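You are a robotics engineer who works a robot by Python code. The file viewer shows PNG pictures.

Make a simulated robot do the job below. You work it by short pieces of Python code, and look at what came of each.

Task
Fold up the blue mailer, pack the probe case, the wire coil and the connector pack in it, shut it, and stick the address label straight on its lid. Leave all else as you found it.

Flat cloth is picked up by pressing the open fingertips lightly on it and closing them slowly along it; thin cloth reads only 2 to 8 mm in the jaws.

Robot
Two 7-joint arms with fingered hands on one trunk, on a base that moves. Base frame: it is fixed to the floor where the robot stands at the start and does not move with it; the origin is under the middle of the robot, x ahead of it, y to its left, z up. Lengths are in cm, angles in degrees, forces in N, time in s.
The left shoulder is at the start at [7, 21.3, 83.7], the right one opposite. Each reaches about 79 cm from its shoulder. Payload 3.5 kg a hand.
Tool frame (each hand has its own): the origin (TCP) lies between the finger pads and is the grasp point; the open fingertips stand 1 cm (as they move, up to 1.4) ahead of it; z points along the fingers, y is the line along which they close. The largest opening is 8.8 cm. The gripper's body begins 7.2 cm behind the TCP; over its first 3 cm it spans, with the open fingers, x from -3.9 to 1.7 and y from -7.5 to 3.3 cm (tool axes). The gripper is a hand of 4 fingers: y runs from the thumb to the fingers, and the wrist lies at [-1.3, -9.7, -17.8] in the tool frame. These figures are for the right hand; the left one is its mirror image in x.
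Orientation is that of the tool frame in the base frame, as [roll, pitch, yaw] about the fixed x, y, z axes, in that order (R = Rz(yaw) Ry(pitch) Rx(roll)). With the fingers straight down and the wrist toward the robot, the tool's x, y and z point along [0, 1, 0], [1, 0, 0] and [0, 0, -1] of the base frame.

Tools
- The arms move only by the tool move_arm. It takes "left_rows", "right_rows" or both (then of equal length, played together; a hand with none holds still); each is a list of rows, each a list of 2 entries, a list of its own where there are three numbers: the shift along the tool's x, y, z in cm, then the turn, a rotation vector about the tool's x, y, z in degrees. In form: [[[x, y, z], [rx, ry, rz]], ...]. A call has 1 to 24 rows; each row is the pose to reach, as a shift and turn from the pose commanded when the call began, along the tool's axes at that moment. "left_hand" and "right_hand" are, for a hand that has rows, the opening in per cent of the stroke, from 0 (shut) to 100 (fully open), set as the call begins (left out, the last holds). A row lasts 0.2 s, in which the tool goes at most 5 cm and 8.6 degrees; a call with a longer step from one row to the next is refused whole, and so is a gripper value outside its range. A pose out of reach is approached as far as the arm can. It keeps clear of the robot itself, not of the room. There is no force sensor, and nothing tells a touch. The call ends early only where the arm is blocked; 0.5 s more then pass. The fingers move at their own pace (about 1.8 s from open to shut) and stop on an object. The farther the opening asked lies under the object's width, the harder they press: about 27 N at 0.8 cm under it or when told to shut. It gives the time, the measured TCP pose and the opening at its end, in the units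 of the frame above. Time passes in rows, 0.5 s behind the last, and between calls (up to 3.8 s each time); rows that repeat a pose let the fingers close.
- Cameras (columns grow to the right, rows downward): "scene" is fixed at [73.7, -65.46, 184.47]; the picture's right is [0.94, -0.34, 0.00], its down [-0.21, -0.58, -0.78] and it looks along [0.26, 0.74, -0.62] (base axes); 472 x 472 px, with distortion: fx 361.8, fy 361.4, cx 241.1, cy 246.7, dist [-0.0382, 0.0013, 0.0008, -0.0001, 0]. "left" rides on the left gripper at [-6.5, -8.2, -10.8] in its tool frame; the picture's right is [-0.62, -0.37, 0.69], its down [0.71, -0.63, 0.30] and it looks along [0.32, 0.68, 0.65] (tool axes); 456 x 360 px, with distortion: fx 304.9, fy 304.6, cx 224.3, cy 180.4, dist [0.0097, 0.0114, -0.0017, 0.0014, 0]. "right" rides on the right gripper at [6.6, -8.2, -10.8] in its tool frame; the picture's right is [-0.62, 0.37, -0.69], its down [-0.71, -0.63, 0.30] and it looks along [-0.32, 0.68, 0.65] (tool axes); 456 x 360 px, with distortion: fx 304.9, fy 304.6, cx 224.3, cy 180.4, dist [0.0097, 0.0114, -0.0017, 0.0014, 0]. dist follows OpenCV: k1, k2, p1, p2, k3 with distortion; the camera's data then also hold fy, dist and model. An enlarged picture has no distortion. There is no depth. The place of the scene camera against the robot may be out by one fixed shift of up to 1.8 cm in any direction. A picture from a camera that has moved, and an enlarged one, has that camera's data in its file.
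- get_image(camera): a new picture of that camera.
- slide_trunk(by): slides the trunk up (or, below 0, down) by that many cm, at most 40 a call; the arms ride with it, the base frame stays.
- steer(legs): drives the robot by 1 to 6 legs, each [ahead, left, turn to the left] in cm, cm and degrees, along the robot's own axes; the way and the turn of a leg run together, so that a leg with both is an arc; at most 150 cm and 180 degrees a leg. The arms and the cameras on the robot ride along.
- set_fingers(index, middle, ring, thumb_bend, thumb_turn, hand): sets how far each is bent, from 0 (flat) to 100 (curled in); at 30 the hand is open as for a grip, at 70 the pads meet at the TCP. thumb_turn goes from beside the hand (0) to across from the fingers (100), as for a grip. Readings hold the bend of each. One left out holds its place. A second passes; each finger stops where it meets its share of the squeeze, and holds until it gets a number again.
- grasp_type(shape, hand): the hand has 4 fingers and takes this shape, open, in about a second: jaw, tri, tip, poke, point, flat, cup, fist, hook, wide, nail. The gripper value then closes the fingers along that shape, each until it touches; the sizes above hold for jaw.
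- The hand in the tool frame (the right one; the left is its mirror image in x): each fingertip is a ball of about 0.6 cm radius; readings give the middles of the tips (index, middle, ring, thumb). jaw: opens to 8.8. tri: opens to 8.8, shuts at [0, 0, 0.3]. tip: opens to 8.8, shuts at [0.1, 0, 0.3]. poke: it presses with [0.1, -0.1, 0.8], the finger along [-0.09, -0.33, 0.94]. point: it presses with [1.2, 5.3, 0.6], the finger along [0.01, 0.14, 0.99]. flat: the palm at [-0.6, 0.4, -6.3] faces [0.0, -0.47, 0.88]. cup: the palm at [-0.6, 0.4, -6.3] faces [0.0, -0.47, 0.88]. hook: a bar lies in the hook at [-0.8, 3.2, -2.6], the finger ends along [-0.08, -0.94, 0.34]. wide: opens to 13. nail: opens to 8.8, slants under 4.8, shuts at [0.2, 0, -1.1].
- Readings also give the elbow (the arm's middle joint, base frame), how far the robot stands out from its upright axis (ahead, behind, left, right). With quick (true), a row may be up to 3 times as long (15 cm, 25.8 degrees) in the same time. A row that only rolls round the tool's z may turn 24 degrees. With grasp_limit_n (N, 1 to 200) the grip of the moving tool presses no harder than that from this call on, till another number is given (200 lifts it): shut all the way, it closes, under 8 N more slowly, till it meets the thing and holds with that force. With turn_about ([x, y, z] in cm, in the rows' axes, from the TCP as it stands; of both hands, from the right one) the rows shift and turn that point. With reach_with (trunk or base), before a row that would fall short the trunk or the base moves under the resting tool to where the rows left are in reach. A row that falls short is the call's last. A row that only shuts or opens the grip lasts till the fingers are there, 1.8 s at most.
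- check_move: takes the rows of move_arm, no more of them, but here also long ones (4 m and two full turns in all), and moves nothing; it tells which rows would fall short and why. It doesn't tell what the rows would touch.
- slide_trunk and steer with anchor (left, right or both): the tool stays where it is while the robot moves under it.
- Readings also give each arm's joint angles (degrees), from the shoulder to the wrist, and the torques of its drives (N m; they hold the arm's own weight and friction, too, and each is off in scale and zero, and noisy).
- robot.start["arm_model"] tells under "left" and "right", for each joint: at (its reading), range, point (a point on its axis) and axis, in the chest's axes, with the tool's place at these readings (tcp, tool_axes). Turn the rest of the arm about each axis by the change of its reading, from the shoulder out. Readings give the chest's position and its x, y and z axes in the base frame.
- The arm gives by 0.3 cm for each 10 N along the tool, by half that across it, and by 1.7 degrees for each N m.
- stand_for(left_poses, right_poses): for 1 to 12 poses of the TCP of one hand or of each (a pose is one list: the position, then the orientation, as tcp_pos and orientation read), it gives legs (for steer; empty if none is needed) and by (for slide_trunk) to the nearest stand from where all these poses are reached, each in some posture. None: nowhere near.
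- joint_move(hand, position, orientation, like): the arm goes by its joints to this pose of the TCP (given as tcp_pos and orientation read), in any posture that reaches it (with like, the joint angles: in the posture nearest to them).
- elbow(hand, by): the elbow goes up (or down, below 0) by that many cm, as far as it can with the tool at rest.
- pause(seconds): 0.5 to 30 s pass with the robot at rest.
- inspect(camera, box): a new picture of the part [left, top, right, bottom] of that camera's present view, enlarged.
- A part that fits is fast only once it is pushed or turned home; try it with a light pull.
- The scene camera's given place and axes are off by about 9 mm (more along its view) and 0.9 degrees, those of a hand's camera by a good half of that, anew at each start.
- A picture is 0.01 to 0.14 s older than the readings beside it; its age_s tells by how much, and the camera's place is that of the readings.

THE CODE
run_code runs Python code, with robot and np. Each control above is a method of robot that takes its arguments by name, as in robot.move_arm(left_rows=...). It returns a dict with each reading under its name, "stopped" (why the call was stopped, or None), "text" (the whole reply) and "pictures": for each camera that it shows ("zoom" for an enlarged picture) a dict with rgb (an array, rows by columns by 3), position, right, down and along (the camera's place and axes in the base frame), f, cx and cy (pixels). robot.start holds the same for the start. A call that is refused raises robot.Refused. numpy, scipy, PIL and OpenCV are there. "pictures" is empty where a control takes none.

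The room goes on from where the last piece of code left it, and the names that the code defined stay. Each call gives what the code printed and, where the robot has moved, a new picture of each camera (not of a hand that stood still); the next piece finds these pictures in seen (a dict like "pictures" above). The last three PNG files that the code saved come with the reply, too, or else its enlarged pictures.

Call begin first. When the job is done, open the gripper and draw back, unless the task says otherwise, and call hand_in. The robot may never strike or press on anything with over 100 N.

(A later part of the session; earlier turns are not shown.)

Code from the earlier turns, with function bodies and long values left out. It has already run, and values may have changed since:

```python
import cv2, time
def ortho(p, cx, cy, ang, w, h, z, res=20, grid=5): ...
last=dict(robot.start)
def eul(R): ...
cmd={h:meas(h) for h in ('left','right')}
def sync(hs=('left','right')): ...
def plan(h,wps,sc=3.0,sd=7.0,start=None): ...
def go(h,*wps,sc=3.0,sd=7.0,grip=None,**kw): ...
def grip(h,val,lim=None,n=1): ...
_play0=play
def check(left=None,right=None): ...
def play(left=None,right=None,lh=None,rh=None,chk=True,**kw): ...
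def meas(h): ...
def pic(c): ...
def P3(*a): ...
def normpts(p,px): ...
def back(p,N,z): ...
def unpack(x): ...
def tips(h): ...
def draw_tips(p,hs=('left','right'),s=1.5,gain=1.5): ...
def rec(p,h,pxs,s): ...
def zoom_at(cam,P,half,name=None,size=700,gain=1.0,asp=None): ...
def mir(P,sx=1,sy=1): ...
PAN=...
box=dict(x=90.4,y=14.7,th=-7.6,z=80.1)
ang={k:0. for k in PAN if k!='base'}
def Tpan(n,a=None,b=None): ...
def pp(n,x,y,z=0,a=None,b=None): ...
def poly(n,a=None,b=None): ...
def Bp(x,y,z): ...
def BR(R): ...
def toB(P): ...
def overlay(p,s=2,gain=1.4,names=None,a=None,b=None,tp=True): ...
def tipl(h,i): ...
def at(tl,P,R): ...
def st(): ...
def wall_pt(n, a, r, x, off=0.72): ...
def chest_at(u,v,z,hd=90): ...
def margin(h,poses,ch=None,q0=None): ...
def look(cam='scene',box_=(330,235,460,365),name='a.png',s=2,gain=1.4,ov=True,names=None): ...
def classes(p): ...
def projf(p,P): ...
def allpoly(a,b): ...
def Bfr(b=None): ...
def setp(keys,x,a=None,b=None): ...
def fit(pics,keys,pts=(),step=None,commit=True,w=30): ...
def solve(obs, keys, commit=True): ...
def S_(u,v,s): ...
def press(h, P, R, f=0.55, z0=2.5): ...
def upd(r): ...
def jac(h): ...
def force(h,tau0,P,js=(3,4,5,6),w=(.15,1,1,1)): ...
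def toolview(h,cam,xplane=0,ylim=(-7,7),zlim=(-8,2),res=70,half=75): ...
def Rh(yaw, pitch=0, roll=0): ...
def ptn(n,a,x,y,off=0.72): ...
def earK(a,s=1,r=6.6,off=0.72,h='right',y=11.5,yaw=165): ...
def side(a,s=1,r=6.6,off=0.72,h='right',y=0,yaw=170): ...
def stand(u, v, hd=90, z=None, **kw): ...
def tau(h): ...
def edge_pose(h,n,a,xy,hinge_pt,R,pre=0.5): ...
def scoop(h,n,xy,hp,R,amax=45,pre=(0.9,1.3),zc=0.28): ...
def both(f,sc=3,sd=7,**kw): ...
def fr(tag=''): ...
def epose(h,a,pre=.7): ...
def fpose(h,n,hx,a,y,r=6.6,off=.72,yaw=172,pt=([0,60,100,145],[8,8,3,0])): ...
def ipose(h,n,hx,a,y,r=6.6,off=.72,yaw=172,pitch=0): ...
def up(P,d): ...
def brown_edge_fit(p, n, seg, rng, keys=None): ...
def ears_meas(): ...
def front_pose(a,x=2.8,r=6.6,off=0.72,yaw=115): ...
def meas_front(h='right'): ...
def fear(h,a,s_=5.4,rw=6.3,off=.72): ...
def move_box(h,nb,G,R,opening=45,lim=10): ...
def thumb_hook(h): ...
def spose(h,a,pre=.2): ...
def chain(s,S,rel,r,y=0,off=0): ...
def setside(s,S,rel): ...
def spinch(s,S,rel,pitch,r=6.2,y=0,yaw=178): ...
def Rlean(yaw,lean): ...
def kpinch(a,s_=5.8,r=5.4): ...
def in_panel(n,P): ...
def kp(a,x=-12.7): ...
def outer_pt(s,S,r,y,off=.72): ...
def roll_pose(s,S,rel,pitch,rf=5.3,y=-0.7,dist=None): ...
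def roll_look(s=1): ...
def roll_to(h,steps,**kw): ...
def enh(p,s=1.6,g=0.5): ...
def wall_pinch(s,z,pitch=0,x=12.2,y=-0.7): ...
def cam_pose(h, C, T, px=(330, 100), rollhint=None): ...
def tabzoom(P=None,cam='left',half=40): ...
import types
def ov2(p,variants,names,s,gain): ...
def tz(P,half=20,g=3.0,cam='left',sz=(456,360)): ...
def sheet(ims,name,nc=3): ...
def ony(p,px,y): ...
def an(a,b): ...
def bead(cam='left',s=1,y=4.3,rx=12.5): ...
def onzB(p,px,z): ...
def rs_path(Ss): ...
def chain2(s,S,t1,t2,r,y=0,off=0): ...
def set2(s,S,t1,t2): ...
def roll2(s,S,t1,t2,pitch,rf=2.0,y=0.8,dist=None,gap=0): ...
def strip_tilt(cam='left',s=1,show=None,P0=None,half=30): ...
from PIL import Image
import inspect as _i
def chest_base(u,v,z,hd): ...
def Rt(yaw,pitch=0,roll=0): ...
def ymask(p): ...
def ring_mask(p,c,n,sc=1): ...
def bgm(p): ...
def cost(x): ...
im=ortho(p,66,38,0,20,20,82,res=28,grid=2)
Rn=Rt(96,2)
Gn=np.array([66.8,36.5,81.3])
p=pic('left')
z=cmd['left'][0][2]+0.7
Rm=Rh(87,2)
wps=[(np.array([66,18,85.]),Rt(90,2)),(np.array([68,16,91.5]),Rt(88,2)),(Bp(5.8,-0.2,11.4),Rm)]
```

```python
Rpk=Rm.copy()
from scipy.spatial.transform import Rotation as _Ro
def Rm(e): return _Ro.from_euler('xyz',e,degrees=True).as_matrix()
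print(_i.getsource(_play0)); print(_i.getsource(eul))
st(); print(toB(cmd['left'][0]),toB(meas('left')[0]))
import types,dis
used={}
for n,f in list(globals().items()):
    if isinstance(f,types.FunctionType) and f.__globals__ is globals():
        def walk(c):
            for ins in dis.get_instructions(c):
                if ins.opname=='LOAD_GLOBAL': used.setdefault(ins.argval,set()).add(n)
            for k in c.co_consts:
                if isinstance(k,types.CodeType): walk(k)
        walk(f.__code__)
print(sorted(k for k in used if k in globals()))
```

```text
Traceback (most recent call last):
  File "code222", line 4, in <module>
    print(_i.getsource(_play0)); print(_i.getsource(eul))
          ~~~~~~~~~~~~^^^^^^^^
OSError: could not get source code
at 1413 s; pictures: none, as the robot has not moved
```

```python
st(); print(toB(cmd['left'][0]),toB(meas('left')[0]))
import types,dis
used={}
for n_,f_ in list(globals().items()):
    if isinstance(f_,types.FunctionType) and f_.__globals__ is globals():
        def walk(c):
            for ins in dis.get_instructions(c):
                if ins.opname=='LOAD_GLOBAL': used.setdefault(ins.argval,set()).add(n_)
            for k in c.co_consts:
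                if isinstance(k,types.CodeType): walk(k)
        walk(f_.__code__)
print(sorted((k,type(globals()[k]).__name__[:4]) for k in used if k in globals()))
```

```text
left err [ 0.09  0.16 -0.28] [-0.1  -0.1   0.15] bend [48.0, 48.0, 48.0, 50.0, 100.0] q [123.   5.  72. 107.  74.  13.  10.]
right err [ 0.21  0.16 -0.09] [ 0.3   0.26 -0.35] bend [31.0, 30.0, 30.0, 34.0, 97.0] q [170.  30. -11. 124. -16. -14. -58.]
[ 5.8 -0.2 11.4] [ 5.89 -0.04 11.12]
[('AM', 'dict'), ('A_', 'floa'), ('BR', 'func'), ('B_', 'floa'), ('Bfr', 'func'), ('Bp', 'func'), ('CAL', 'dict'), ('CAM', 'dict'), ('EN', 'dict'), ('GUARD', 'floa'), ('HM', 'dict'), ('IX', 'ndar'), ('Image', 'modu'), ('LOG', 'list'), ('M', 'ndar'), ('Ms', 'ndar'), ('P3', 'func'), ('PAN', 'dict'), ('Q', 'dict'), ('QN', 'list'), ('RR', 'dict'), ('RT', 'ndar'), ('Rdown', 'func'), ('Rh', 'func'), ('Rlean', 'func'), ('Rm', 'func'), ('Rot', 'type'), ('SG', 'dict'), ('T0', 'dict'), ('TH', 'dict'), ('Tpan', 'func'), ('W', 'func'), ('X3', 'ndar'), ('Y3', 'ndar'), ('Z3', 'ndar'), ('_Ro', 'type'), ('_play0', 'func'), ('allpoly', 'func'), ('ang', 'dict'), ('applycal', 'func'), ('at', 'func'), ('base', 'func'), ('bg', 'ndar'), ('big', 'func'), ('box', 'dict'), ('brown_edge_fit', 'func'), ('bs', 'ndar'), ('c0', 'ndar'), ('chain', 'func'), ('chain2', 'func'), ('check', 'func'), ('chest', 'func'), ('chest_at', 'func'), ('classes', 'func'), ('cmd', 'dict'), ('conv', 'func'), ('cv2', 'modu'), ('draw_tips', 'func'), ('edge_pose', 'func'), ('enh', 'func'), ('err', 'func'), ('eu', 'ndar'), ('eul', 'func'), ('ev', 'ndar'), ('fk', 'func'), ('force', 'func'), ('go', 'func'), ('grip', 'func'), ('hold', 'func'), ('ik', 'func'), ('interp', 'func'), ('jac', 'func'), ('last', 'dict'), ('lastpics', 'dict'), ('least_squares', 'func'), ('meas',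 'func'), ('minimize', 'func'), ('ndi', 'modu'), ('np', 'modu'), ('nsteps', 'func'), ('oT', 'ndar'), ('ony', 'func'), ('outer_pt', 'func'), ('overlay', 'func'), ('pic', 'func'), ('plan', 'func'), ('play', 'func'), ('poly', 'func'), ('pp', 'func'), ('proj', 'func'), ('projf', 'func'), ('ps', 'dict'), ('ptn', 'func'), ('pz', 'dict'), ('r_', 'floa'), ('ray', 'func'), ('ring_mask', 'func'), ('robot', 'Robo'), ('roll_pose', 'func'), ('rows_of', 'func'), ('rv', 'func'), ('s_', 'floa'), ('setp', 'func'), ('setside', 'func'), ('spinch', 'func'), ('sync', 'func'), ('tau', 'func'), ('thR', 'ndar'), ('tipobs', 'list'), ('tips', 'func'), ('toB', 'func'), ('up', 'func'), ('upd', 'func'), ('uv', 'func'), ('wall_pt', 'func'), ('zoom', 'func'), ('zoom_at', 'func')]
at 1413 s; pictures: none, as the robot has not moved
```

```python
go('left',(Bp(5.8,0.1,4),Rpk),sc=1.5)
go('left',(Bp(5.8,0.0,1.65),Rpk),sc=.6)
st(); print(last['left_gripper_width'],toB(tips('left')))
p=pic('left')
Image.fromarray(overlay(p,2,1.8,names=['base','K','IR','F','sR','sL'])).save('a.png')
zoom_at('scene',Bp(2,-1,4),30,'b.png',700,1.5)
```

```text
left err [-0.06  0.19  0.03] [0.   0.1  0.15] bend [48.0, 48.0, 49.0, 50.0, 100.0] q [112.   2.  64. 105.  68.  25.  11.]
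right err [ 0.23  0.1  -0.15] [ 0.3   0.26 -0.35] bend [31.0, 30.0, 30.0, 34.0, 97.0] q [170.  30. -11. 124. -16. -14. -58.]
4.64 [[ 6.41  3.19  1.46]
 [ 5.01  3.27  1.33]
 [ 3.5   3.35  1.72]
 [ 5.56 -2.72  1.33]]
at 1418 s; pictures: scene, left, a.png, b.png
```

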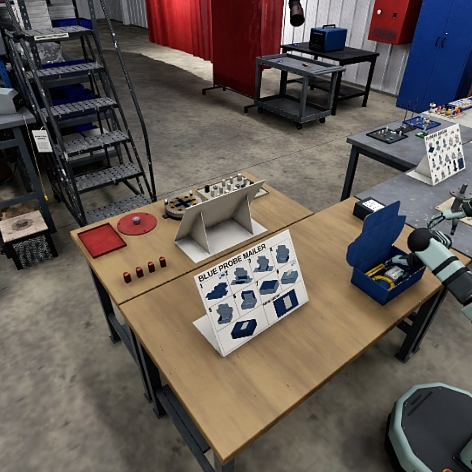

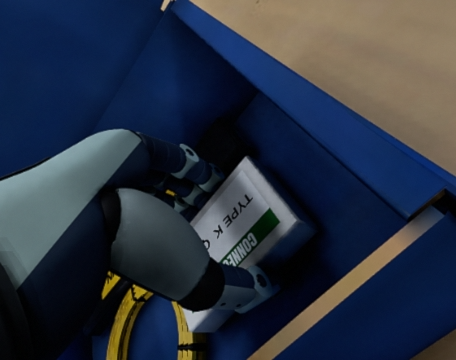

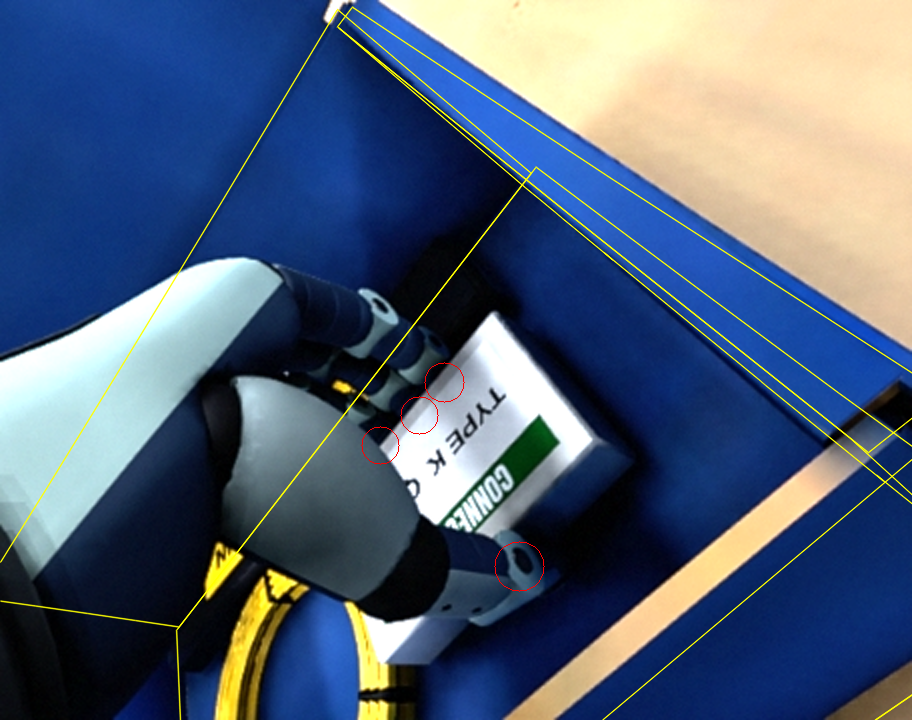

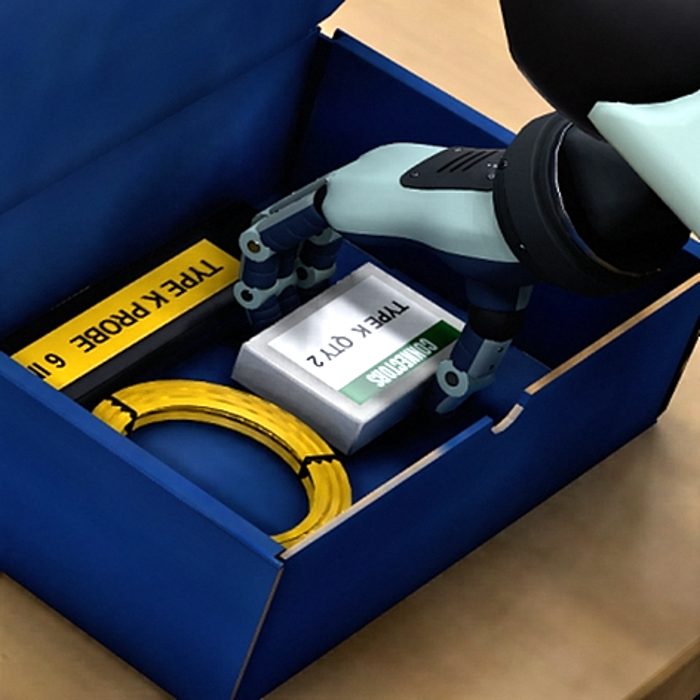

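```python
go('left',(Bp(5.8,0.0,1.5),Rpk),sc=.5)
grip('left',64,None,n=4)
go('left',(Bp(5.8,0.0,5),Rpk),sc=1)
go('left',(Bp(4,-2,13),Rh(87,8)),sc=2)
pA=pic('left')
Image.fromarray(np.clip(ortho(pA,box['x'],box['y'],box['th'],30,22,82,res=26)*1.4,0,255).astype(np.uint8)).save('b.png')
go('left',(Bp(-10,-4,16),Rh(60,10)),(Bp(-26,-2,17),Rh(30,15)),grip=100)
pL=pic('left'); pR=pic('right')
Image.fromarray(overlay(pL,2,1.6,names=['base','K','lid','dR','dL','SL','F','sR','sL'])).save('a.png')
zoom_at('scene',Bp(0,3,10),55,'c.png',900,1.3)
```

```text
left width 5.67 bend [44.0, 44.0, 45.0, 44.0, 99.0]
at 1430 s; pictures: scene, left, b.png, a.png, c.png
```

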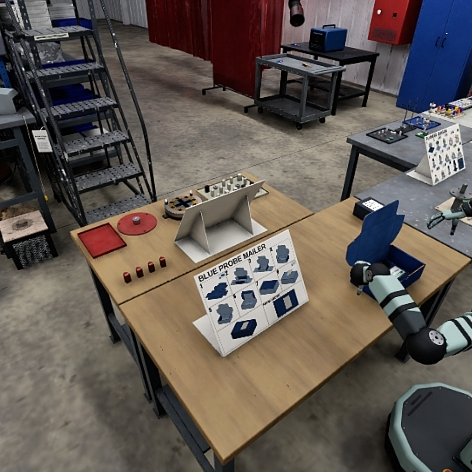

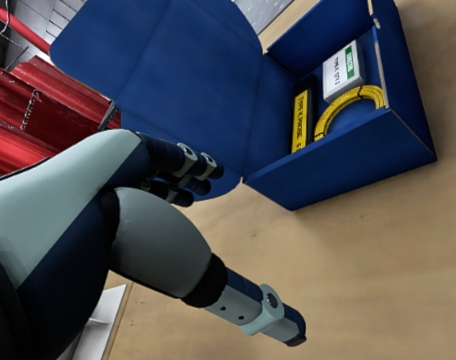

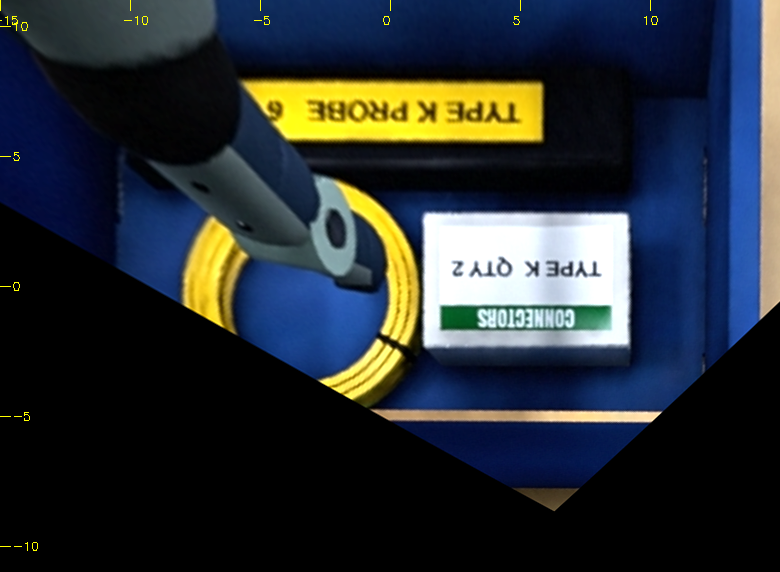

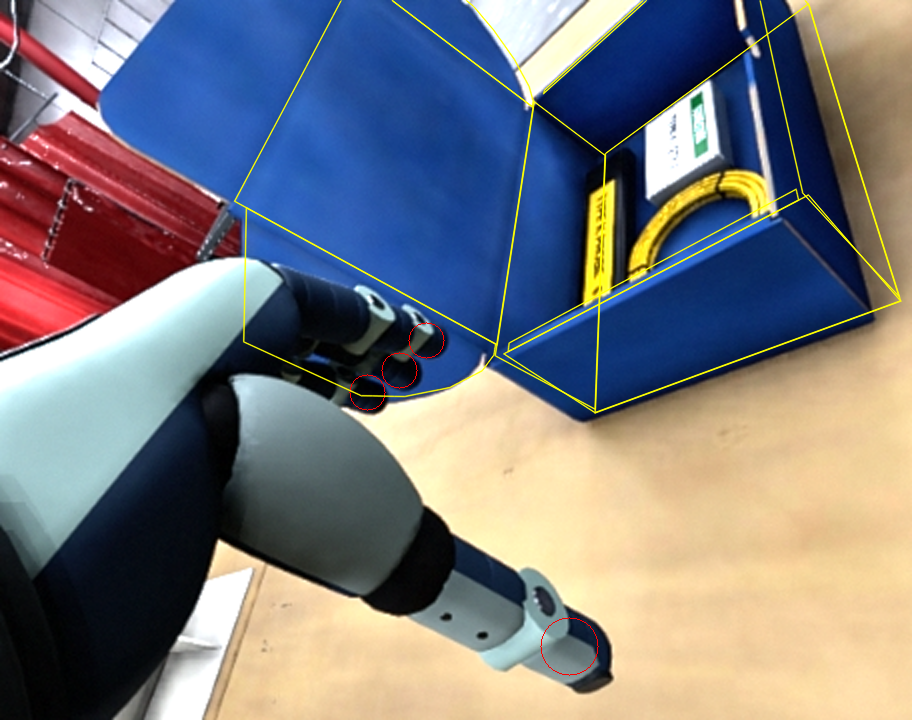

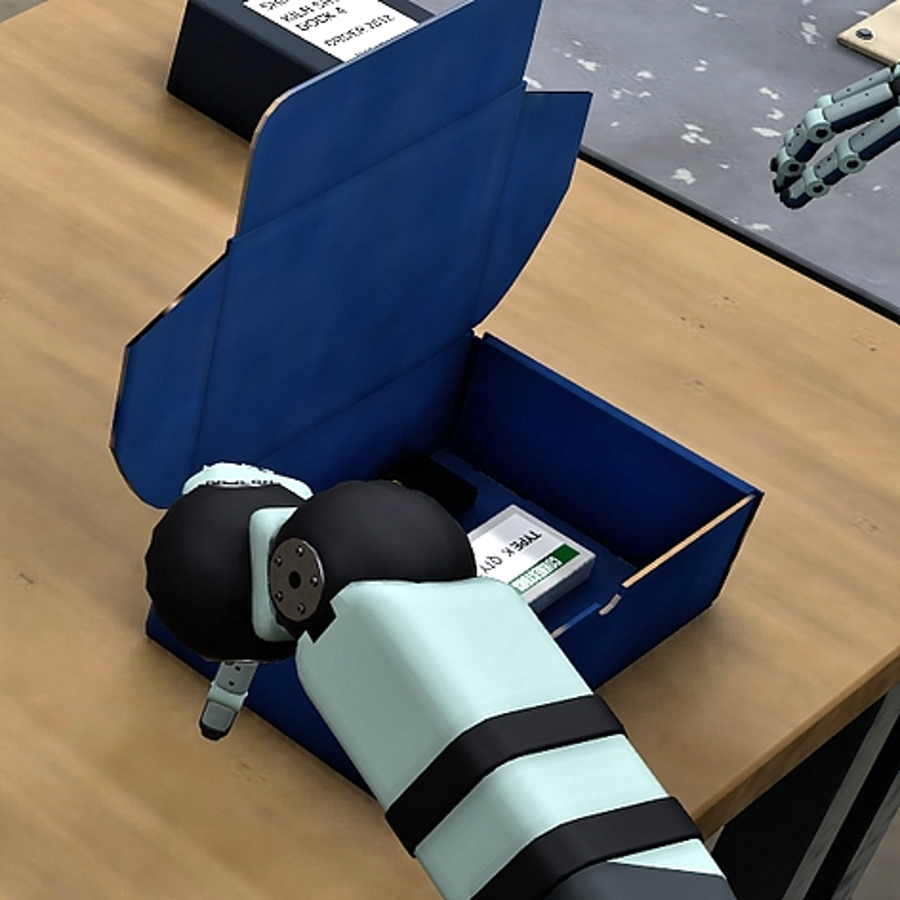

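```python
r=upd(robot.slide_trunk(by=4)); sync()
play(left=plan('left',[(Bp(-27,-8,17),Rh(30,25))]),right=plan('right',[(Bp(27,-8,17),Rh(150,25))]))
pL=pic('left'); pR=pic('right')
Image.fromarray(overlay(pL,2,1.4,names=['base','K','lid','dR','dL','F','T'])).save('a.png')
Image.fromarray(overlay(pR,2,1.4,names=['base','K','lid','dR','dL','F','T'])).save('b.png')
st(); print(PAN['lid'],PAN['T'],PAN['F'],PAN['K'],PAN['dR'])
```

```text
left err [ 0.25  0.06 -0.02] [0.02 0.36 0.25] bend [30.0, 30.0, 30.0, 30.0, 97.0] q [ 133.  102.   63.  118.   52.  -34. -113.]
right err [ 0.06 -0.11  0.04] [0.   0.   0.25] bend [31.0, 30.0, 30.0, 34.0, 97.0] q [167.  46. -24. 125. -33. -27. -87.]
('K', (0, 16.1), (1, 0), [(-11.8, 16.1), (11.8, 16.1), (11.8, 32.1), (-11.8, 32.1)]) ('lid', (0, 32.1), (1, 0), [(-11.4, 32.1), (11.4, 32.1), (11.4, 37.7), (10.9, 39), (9.5, 39.5), (-9.5, 39.5), (-10.9, 39), (-11.4, 37.7)]) ('base', (0, -8.25), (-1, 0), [(-12.6, -8.25), (12.6, -8.25), (12.6, -16.1), (-12.6, -16.1)]) ('base', (0, 8.25), (1, 0), [(-12.6, 8.25), (12.6, 8.25), (12.6, 16.1), (-12.6, 16.1)]) ('lid', (11.8, 0), (0, -1), [(11.8, 16.2), (12.6, 16.2), (14, 16.8), (16, 18.6), (17.7, 21), (18.7, 23.2), (18.7, 29.1), (11.8, 31.5)])
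at 1435 s; pictures: scene, right, left, a.png, b.png
```

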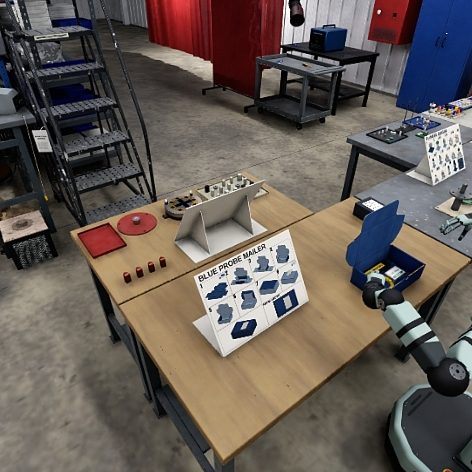

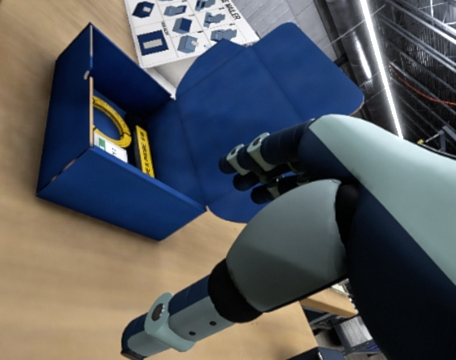

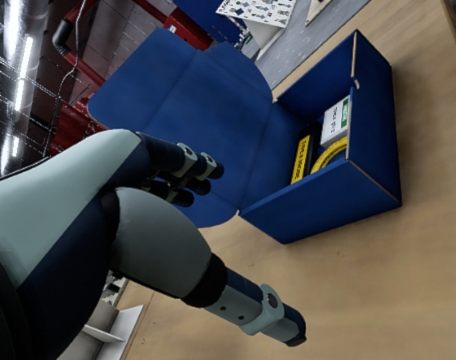

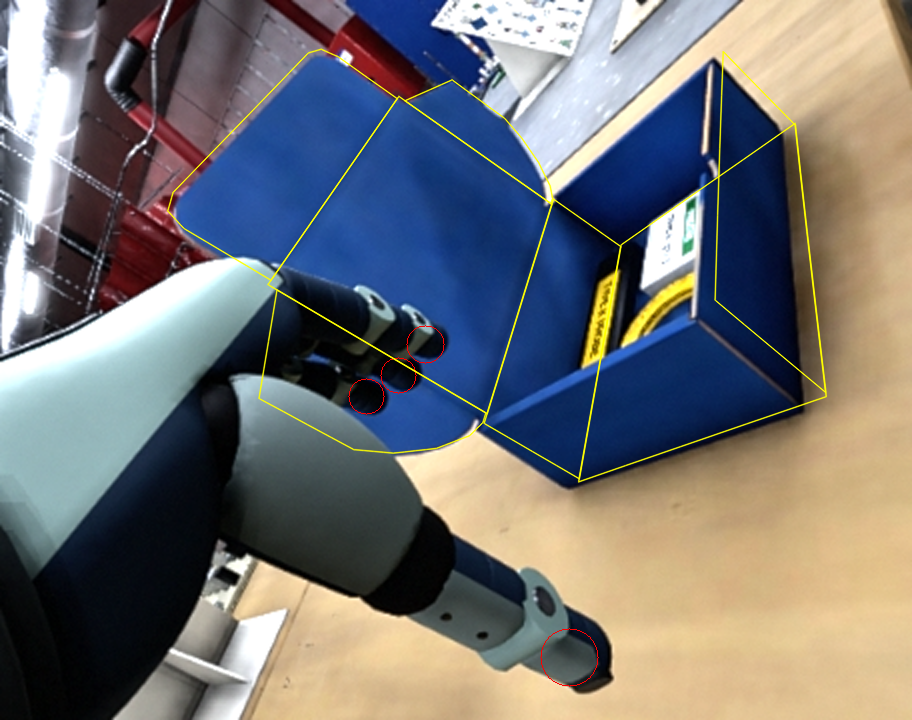

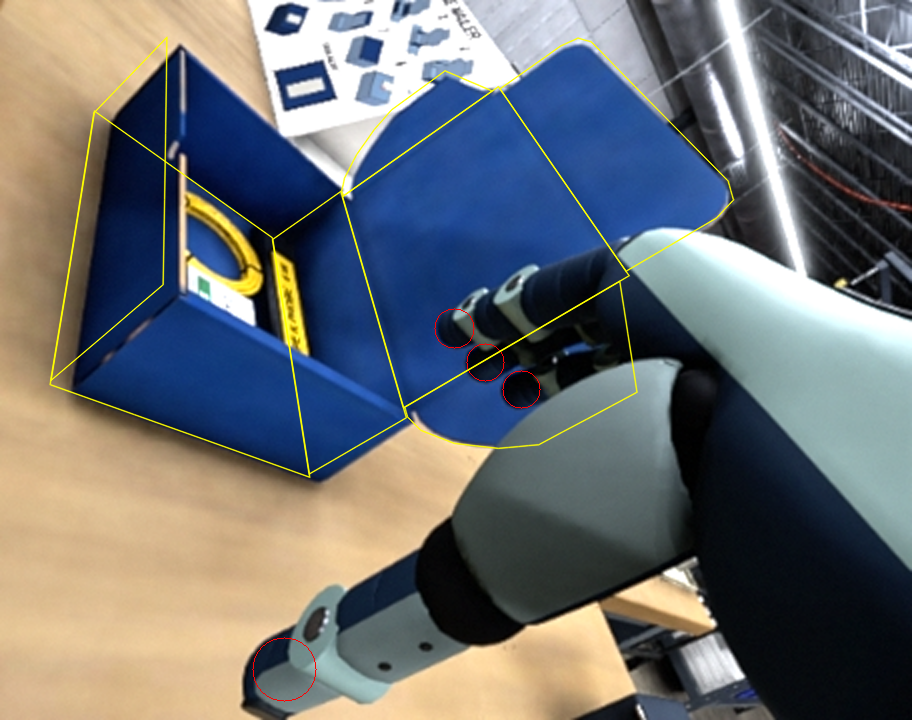

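```python
obs=[(pL,'base',(-12.85,-8.25),S_(803,411,2)),(pL,'base',(-12.85,8.25),S_(570,488,2)),(pL,'base',(12.85,-8.25),S_(783,134,2)),(pL,'F',(-12.6,-16.1),S_(695,318,2)),(pL,'F',(12.6,-16.1),S_(713,61,2)),(pL,'dR',(18.7,29.1),S_(450,84,2)),
(pR,'base',(12.85,-8.25),S_(74,386,2)),(pR,'base',(12.85,8.25),S_(318,482,2)),(pR,'base',(-12.85,-8.25),S_(112,123,2)),(pR,'F',(12.6,-16.1),S_(181,294,2)),(pR,'F',(-12.6,-16.1),S_(181,46,2)),(pR,'dL',(-18.7,29.1),S_(448,76,2)),(pR,'lid',(-11.8,32.1),S_(503,91,2))]
solve(obs,['x','y','th','F','K'])
for p_,n in ((pL,'L'),(pR,'R')):
    for o in obs:
        if o[0] is p_ and o[1]=='base': print(n,o[2],np.round(onzB(p_,o[3],-0.1),2))
```

```text
{'x': 95.5, 'y': 17.4, 'th': 0.7, 'F': 90.5, 'K': 85.4} res [-0.8 -1.1 -2.2 -0.4 -0.6 -0.1 -0.9 -1.6 -0.8  0.7 -0.9 -0.4 -1.1  0.8  0.7 -1.5 -0.8 -1.4 -0.2 -2.  -0.2  0.9  0.7 -0.1 -0.6 -0.1]
L (-12.85, -8.25) [-12.93  -8.27  -0.1 ]
L (-12.85, 8.25) [-12.96   7.89  -0.1 ]
L (12.85, -8.25) [12.91 -8.29 -0.1 ]
R (12.85, -8.25) [12.62 -8.11 -0.1 ]
R (12.85, 8.25) [13.06  8.17 -0.1 ]
R (-12.85, -8.25) [-12.85  -8.06  -0.1 ]
at 1435 s; pictures: none, as the robot has not moved
```

```python
def sidex(h): return 1 if h=='right' else -1
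def tuck_pinch(h,x,d=5.2,rel=8,a=None):
    a=a or ang; tot=a['K']+a['lid']+a['T']-90
    return at([0,0,.27],pp('T',x,32.1+d,0,a),Rh(90,tot+rel))
def flap_pose(h,aa,d=5.4,yf=26.6,yaw=None,pitch=8):
    s=sidex(h); n='dR' if s>0 else 'dL'
    P=ptn(n,aa,s*(11.8+d),yf); yaw=90+s*(10-aa*0.25) if yaw is None else yaw
    return at([s*0.5,4.9,0.2],P,Rh(yaw,pitch))
for chv,chz in ((-31.5,111),(-28,114),(-28,118)):
    ch=chest_at(95.5,chv,chz)
    print(chv,chz)
    print(' hold',[(round(m[0]),np.round(m[1]),np.round(m[2][3])) for m in margin('left',[tuck_pinch('left',6)],ch=ch)])
    print(' flap',[round(m[0]) for m in margin('right',[flap_pose('right',a_) for a_ in (-20,0,45,90,115)],ch=ch)])
    print(' tuck',[round(m[0]) for m in margin('right',[tuck_pinch('right',0,rel=8-a_*.25,a=dict(ang,T=a_)) for a_ in (0,30,60,100)],ch=ch)])
for a_ in (-20,0,45,90,115): print(a_,toB(flap_pose('right',a_)[0]))
print(toB(tuck_pinch('left',6)[0]))
```

```text
-31.5 111
 hold [(8, array([135., -15.,  52.,  58.,  58., -24., -12.]), array([ 84.,  -4., 130.]))]
 flap [37, 31, 20, 20, 22]
 tuck [20, 23, 8, -10]
-28 114
 hold [(13, array([137., -10.,  58.,  74.,  60., -15.,  -4.]), array([ 82.,  -0., 134.]))]
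 flap [28, 22, 11, 11, 17]
 tuck [24, 21, 0, -13]
-28 118
 hold [(14, array([132.,  -9.,  59.,  77.,  60.,  -8.,  -1.]), array([ 81.,   1., 136.]))]
 flap [28, 22, 12, 11, 17]
 tuck [25, 21, -2, -14]
-20 [18.37  7.66 17.6 ]
0 [18.54  5.73 17.75]
45 [16.52  1.54 18.07]
90 [11.95 -0.53 18.24]
115 [ 9.08 -0.24 18.23]
[ 6.   10.57 29.23]
at 1435 s; pictures: none, as the robot has not moved
```

```python
stand(95.5,-29.5,90,114)
TP=tuck_pinch('left',6)
wps=[(Bp(-14,-5,30),Rh(70,12)),(Bp(3,2,35),Rh(90,6)),up(TP,5)]
print(check(left=plan('left',wps+[TP])))
go('left',*wps,grip=60)
st()
p=pic('left'); Image.fromarray(overlay(p,2,1.4,names=['lid','dR','dL','T'])).save('a.png')
p=pic('right'); Image.fromarray(overlay(p,2,1.4,names=['base','lid','dR','dL','T'])).save('b.png')
```

```text
chest [ 95.69 -29.31 114.18] hd 89.4
every row is in reach
left fingertips at the last pose, as now bent (base frame): [[169.8, 37.2, 109.4], [168.3, 36.8, 109.4], [167.1, 36.5, 109.7], [172.4, 27.6, 109.0]]
left err [0.37 0.39 0.21] [-0.28  0.3   0.23] bend [46.0, 46.0, 46.0, 46.0, 100.0] q [138. -12.  62.  59.  68. -20. -16.]
right err [ 0.04 -0.01 -0.14] [-0.22  0.23 -0.  ] bend [31.0, 30.0, 30.0, 34.0, 97.0] q [166.  45. -24. 126. -34. -26. -87.]
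at 1444 s; pictures: scene, right, left, a.png, b.png
```

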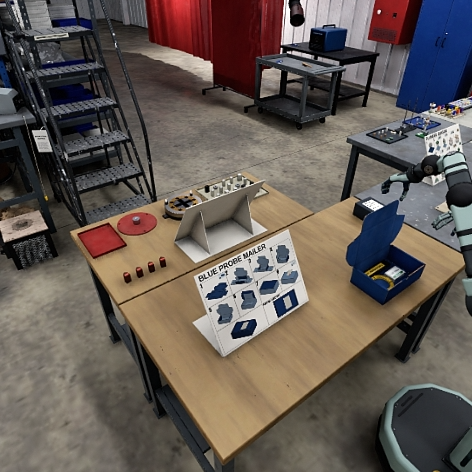

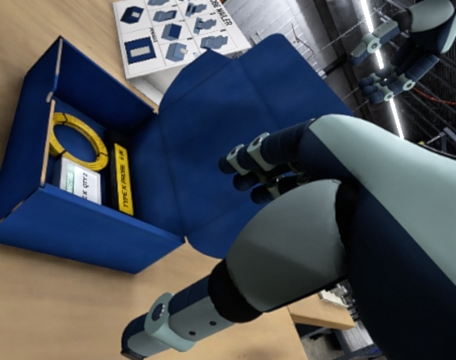

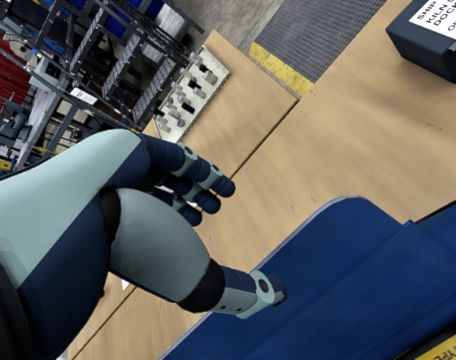

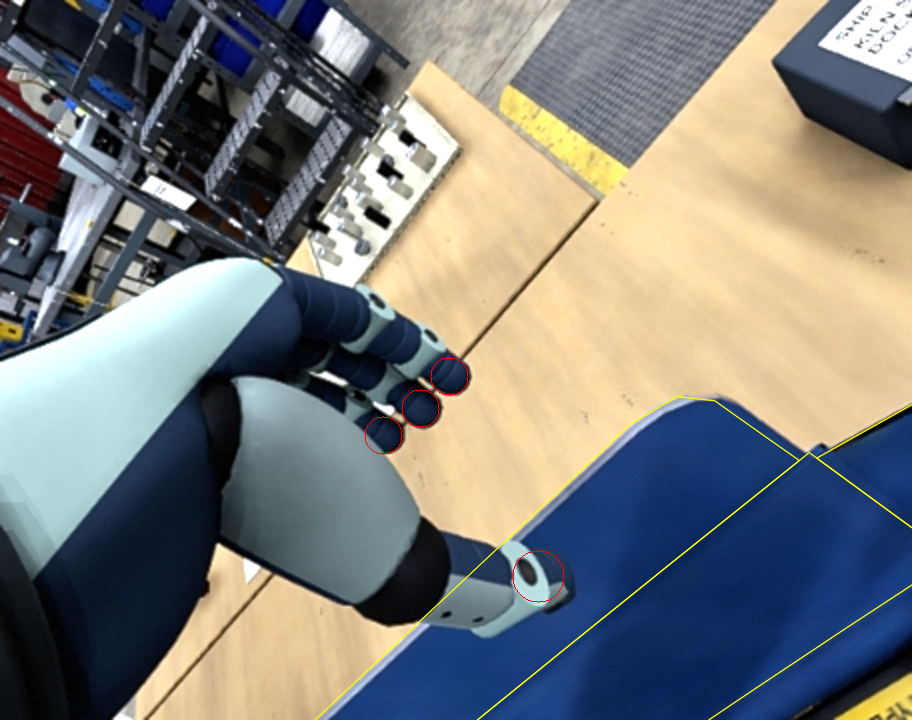

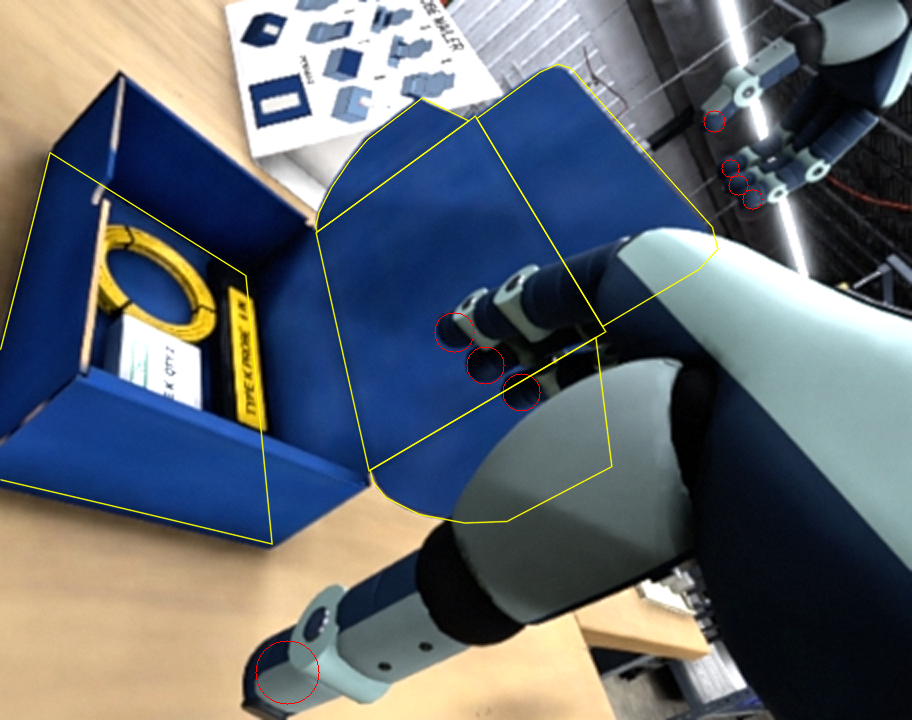

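```python
go('left',TP,sc=1.2); grip('left',0,22,n=7)
FP=flap_pose('right',-20)
go('right',(Bp(22,-2,25),Rh(110,12)),up(FP,7.5))
go('right',FP,sc=1.5)
st(); print(toB(tips('right')),toB(tips('left')))
p=pic('left'); Image.fromarray(overlay(p,1.6,1.4,names=['lid','dR','dL','T'])).save('a.png')
p=pic('right'); Image.fromarray(overlay(p,1.6,1.4,names=['base','lid','dR','dL','T'])).save('b.png')
zoom_at('scene',Bp(5,5,18),60,'c.png',800,1.3)
```

```text
left width 0.01 bend [70.0, 71.0, 71.0, 70.0, 100.0]
left err [-0.09  0.1   0.14] [-0.18  0.4  -0.17] bend [70.0, 71.0, 71.0, 70.0, 100.0] q [135.  -9.  62.  69.  65. -12.  -9.]
right err [0.03 0.15 0.25] [-0.   -0.   -0.17] bend [30.0, 30.0, 30.0, 34.0, 97.0] q [149.  11.   5. 115.  -4.  10. -22.]
[[16.67 12.49 18.28]
 [18.06 12.9  18.25]
 [19.39 13.3  18.57]
 [19.7   3.05 17.08]] [[ 6.41 10.92 29.01]
 [ 5.01 10.93 29.1 ]
 [ 3.67 10.98 29.51]
 [ 5.86 10.01 29.02]]
at 1458 s; pictures: scene, right, left, a.png, b.png, c.png
```

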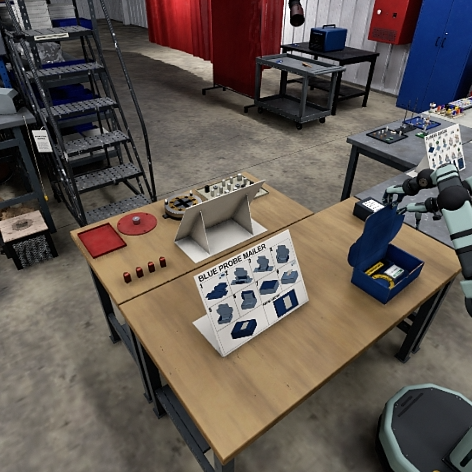

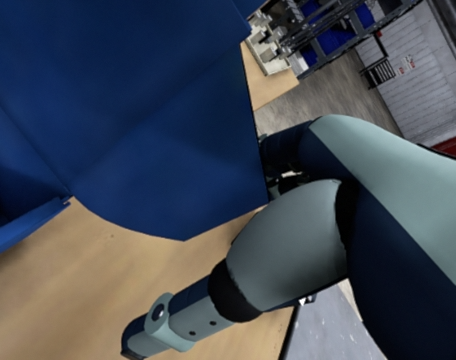

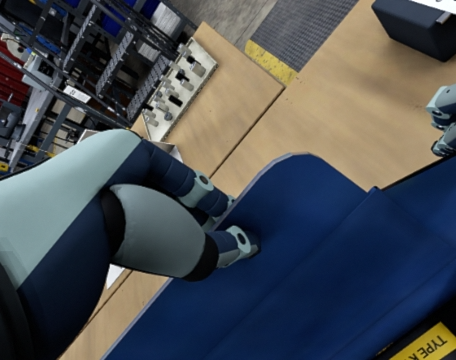

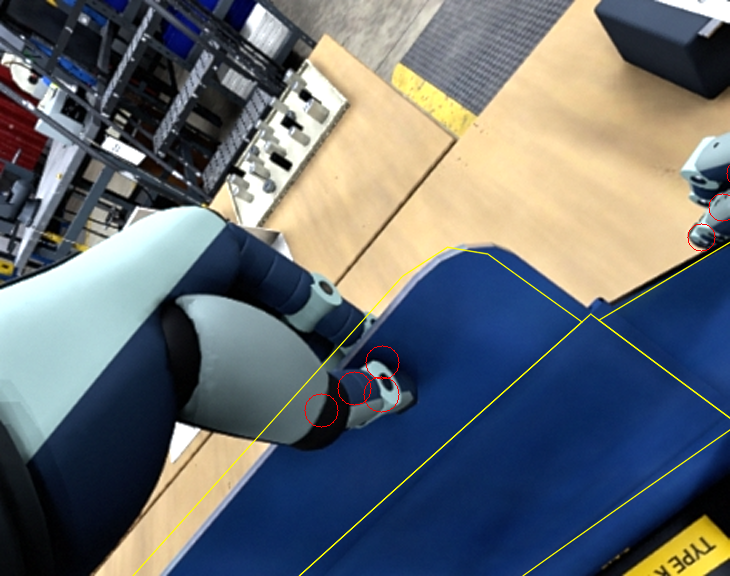

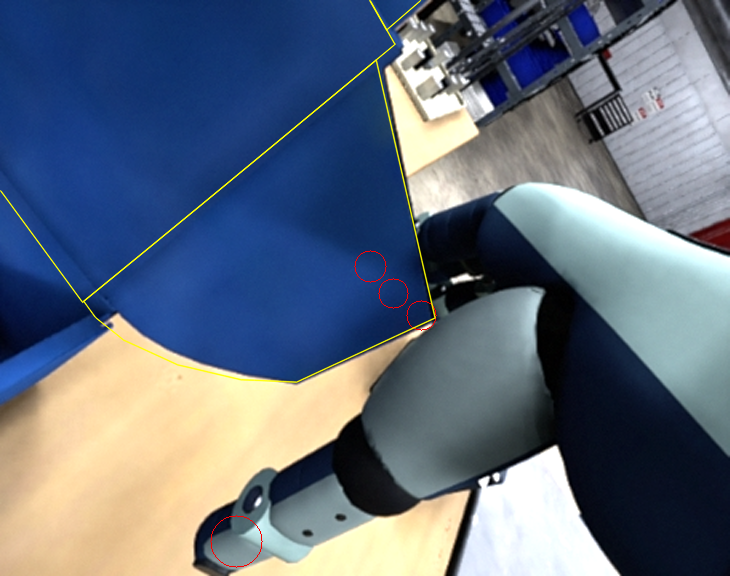

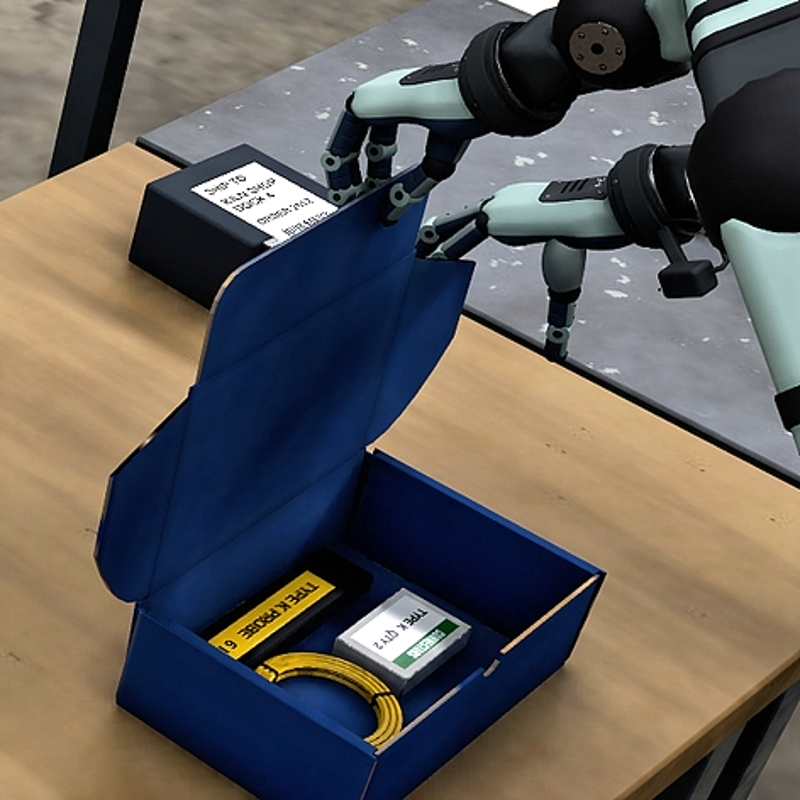

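```python
go('right',*[flap_pose('right',a_) for a_ in (-10,0,10,20,30,40,55)],sc=.7,sd=3)
st(); print(toB(tips('right')))
a_=dict(ang,dR=55)
p=pic('left'); Image.fromarray(overlay(p,1.6,1.4,names=['lid','dR','dL','T'],a=a_)).save('a.png')
p=pic('right'); Image.fromarray(overlay(p,1.6,1.4,names=['base','lid','dR','dL','T'],a=a_)).save('b.png')
p=zoom_at('scene',Bp(5,5,15),60); Image.fromarray(overlay(p,1.6,1.3,names=['base','lid','dR','dL','T'],a=a_)).save('c.png')
```

```text
left err [-0.29  0.2   0.05] [-0.18  0.1  -0.27] bend [71.0, 70.0, 68.0, 70.0, 100.0] q [135.  -8.  62.  69.  65. -12. -10.]
right err [ 0.13 -0.02  0.11] [ 0.12  0.29 -0.12] bend [38.0, 30.0, 30.0, 33.0, 97.0] q [159.  -2.  15. 132.  16.  19.  15.]
[[15.55  4.88 18.43]
 [17.1   5.75 18.65]
 [18.5   5.7  18.96]
 [15.47 -4.23 17.4 ]]
at 1462 s; pictures: scene, right, a.png, b.png, c.png
```

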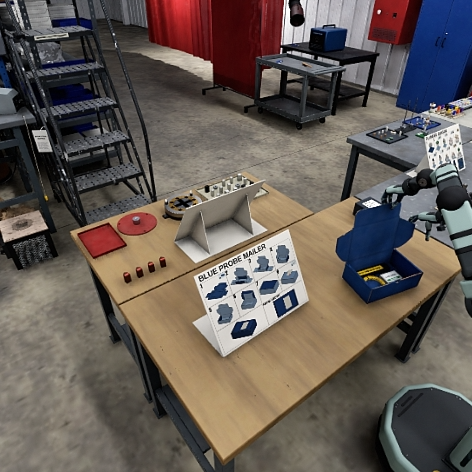

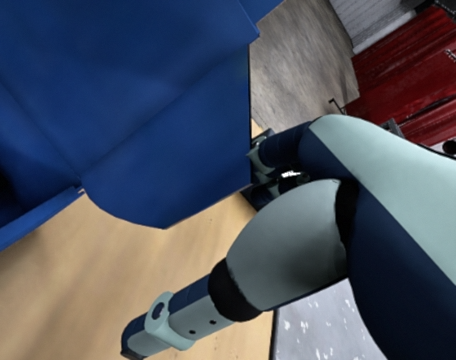

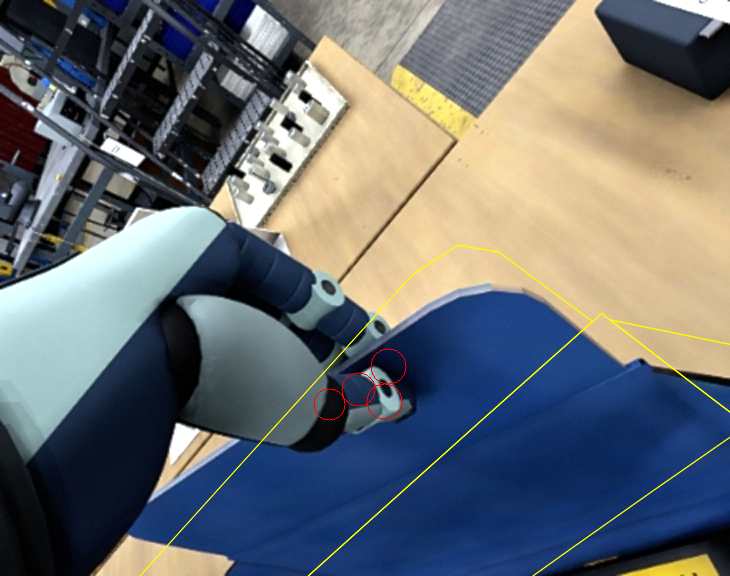

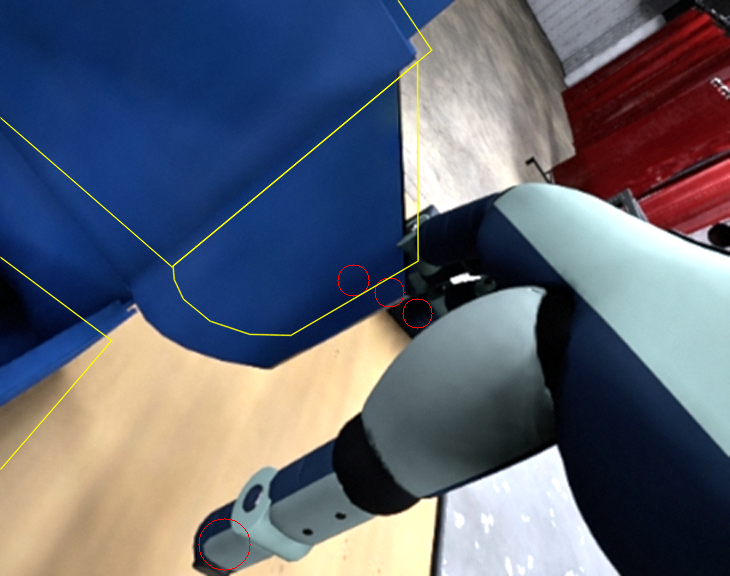

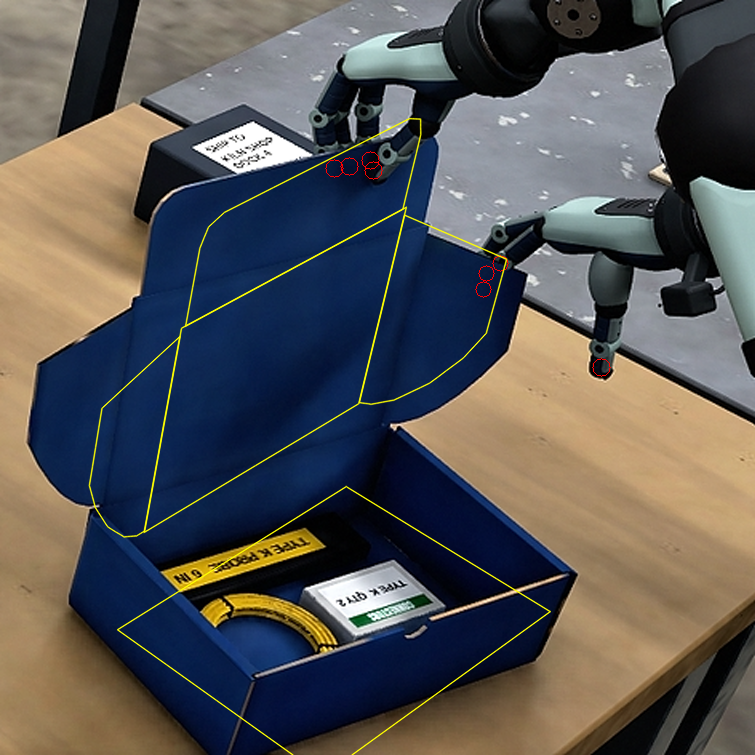

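```python
pS=p; pR=pic('right'); pL=pic('left')
obs=[(pS,'base',(12.85,-8.25),S_(536,661,1.6)),(pS,'base',(-12.85,8.25),S_(70,607,1.6)),(pS,'F',(12.6,-16.1),S_(574,574,1.6)),(pS,'F',(-12.6,-16.1),S_(253,677,1.6)),(pS,'dL',(-18.7,29.1),S_(38,366,1.6)),(pS,'dR',(18.7,29.1),S_(526,273,1.6)),(pS,'lid',(-11.8,32.1),S_(134,297,1.6)),
(pR,'dR',(18.7,23.2),S_(270,367,1.6)),(pR,'lid',(11.8,32.1),S_(415,58,1.6)),(pL,'lid',(11.8,32.1),S_(640,363,1.6))]
solve(obs,['x','y','th','lid','dR'])
Image.fromarray(overlay(pS,1.6,1.3,names=['base','lid','dR','dL','T','F'])).save('c.png')
print(toB(tips('left')),toB(tips('right')))
```

```text
{'x': 92.8, 'y': 18.1, 'th': -13.8, 'lid': -1.9, 'dR': 35.3} res [ 0.5 -0.1  1.9 -4.1 -1.5  0.5  2.4 -0.4  0.1 -2.7  2.4 -1.1  0.8  0.1 -0.1  2.4  0.9 -0.3 -4.7  1.8]
[[ 6.2  12.02 29.09]
 [ 4.59 12.03 28.95]
 [ 3.28 12.   29.11]
 [ 5.65 11.08 28.97]] [[16.62  8.6  18.43]
 [17.9   9.82 18.65]
 [19.26 10.12 18.96]
 [18.82 -0.24 17.4 ]]
at 1462 s; pictures: c.png
```

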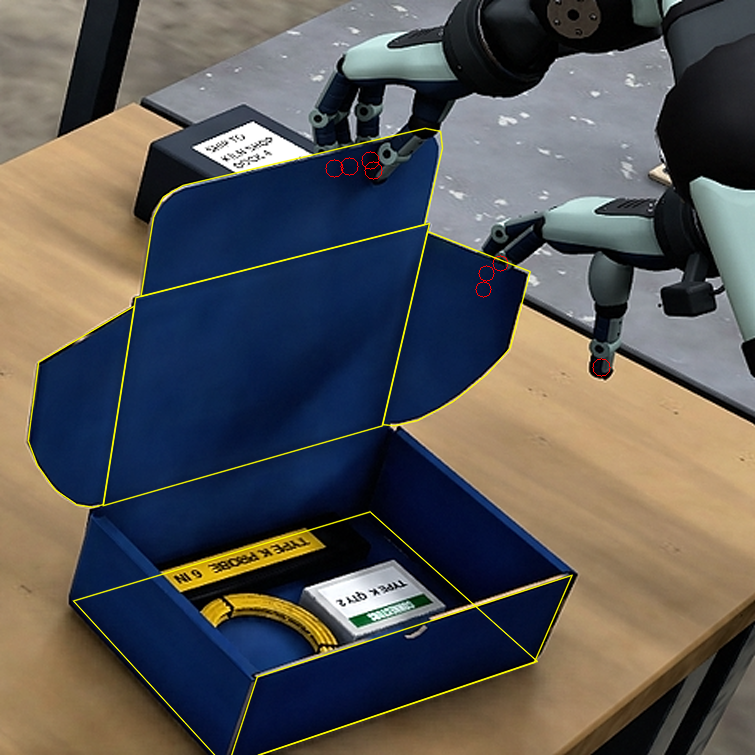

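```python
def fp2(h,aa,**k): s=sidex(h); return flap_pose(h,aa,yaw=90+s*(10-0.3*(aa-25)),**k)
print(toB(cmd['right'][0]),[np.round(toB(fp2('right',a_)[0]),1) for a_ in (25,35,50,70,90)])
print([round(m[0]) for m in margin('right',[fp2('right',a_) for a_ in (35,50,70,90,105)],q0=last['right_joint angles'])])
go('right',*[fp2('right',a_) for a_ in (40,50,60,70)],sc=.7,sd=3)
st(); print(toB(tips('right')))
def shots(a_=None,names=('base','lid','dR','dL','T','F'),P=None,half=60,cams=('left','right')):
    out={}
    for c,n in (('left','a.png'),('right','b.png')):
        if c in cams: out[c]=pic(c); Image.fromarray(overlay(out[c],1.6,1.4,names=list(names),a=a_)).save(n)
    out['scene']=zoom_at('scene',Bp(3,5,15) if P is None else P,half); Image.fromarray(overlay(out['scene'],1.6,1.3,names=list(names),a=a_)).save('c.png')
    return out
SH=shots(dict(ang,dR=80))
```

```text
[17.74  4.7  18.13] [array([18.3,  3.7, 18. ]), array([17.7,  2.8, 18.1]), array([16.5,  1.6, 18.2]), array([14.5,  0.4, 18.3]), array([12.2, -0.2, 18.4])]
[10, 10, 12, 17, 15]
left err [-0.16  0.16  0.09] [-0.18  0.1  -0.27] bend [69.0, 70.0, 71.0, 70.0, 100.0] q [135.  -8.  62.  69.  65. -12. -10.]
right err [0.03 0.06 0.06] [-0.1   0.03 -0.25] bend [37.0, 30.0, 30.0, 30.0, 97.0] q [159. -10.  35. 133.  39.   8.  46.]
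[[14.31  4.66 18.55]
 [15.84  5.38 18.77]
 [17.23  5.34 19.09]
 [14.22 -4.49 17.59]]
at 1464 s; pictures: scene, right, a.png, b.png, c.png
```

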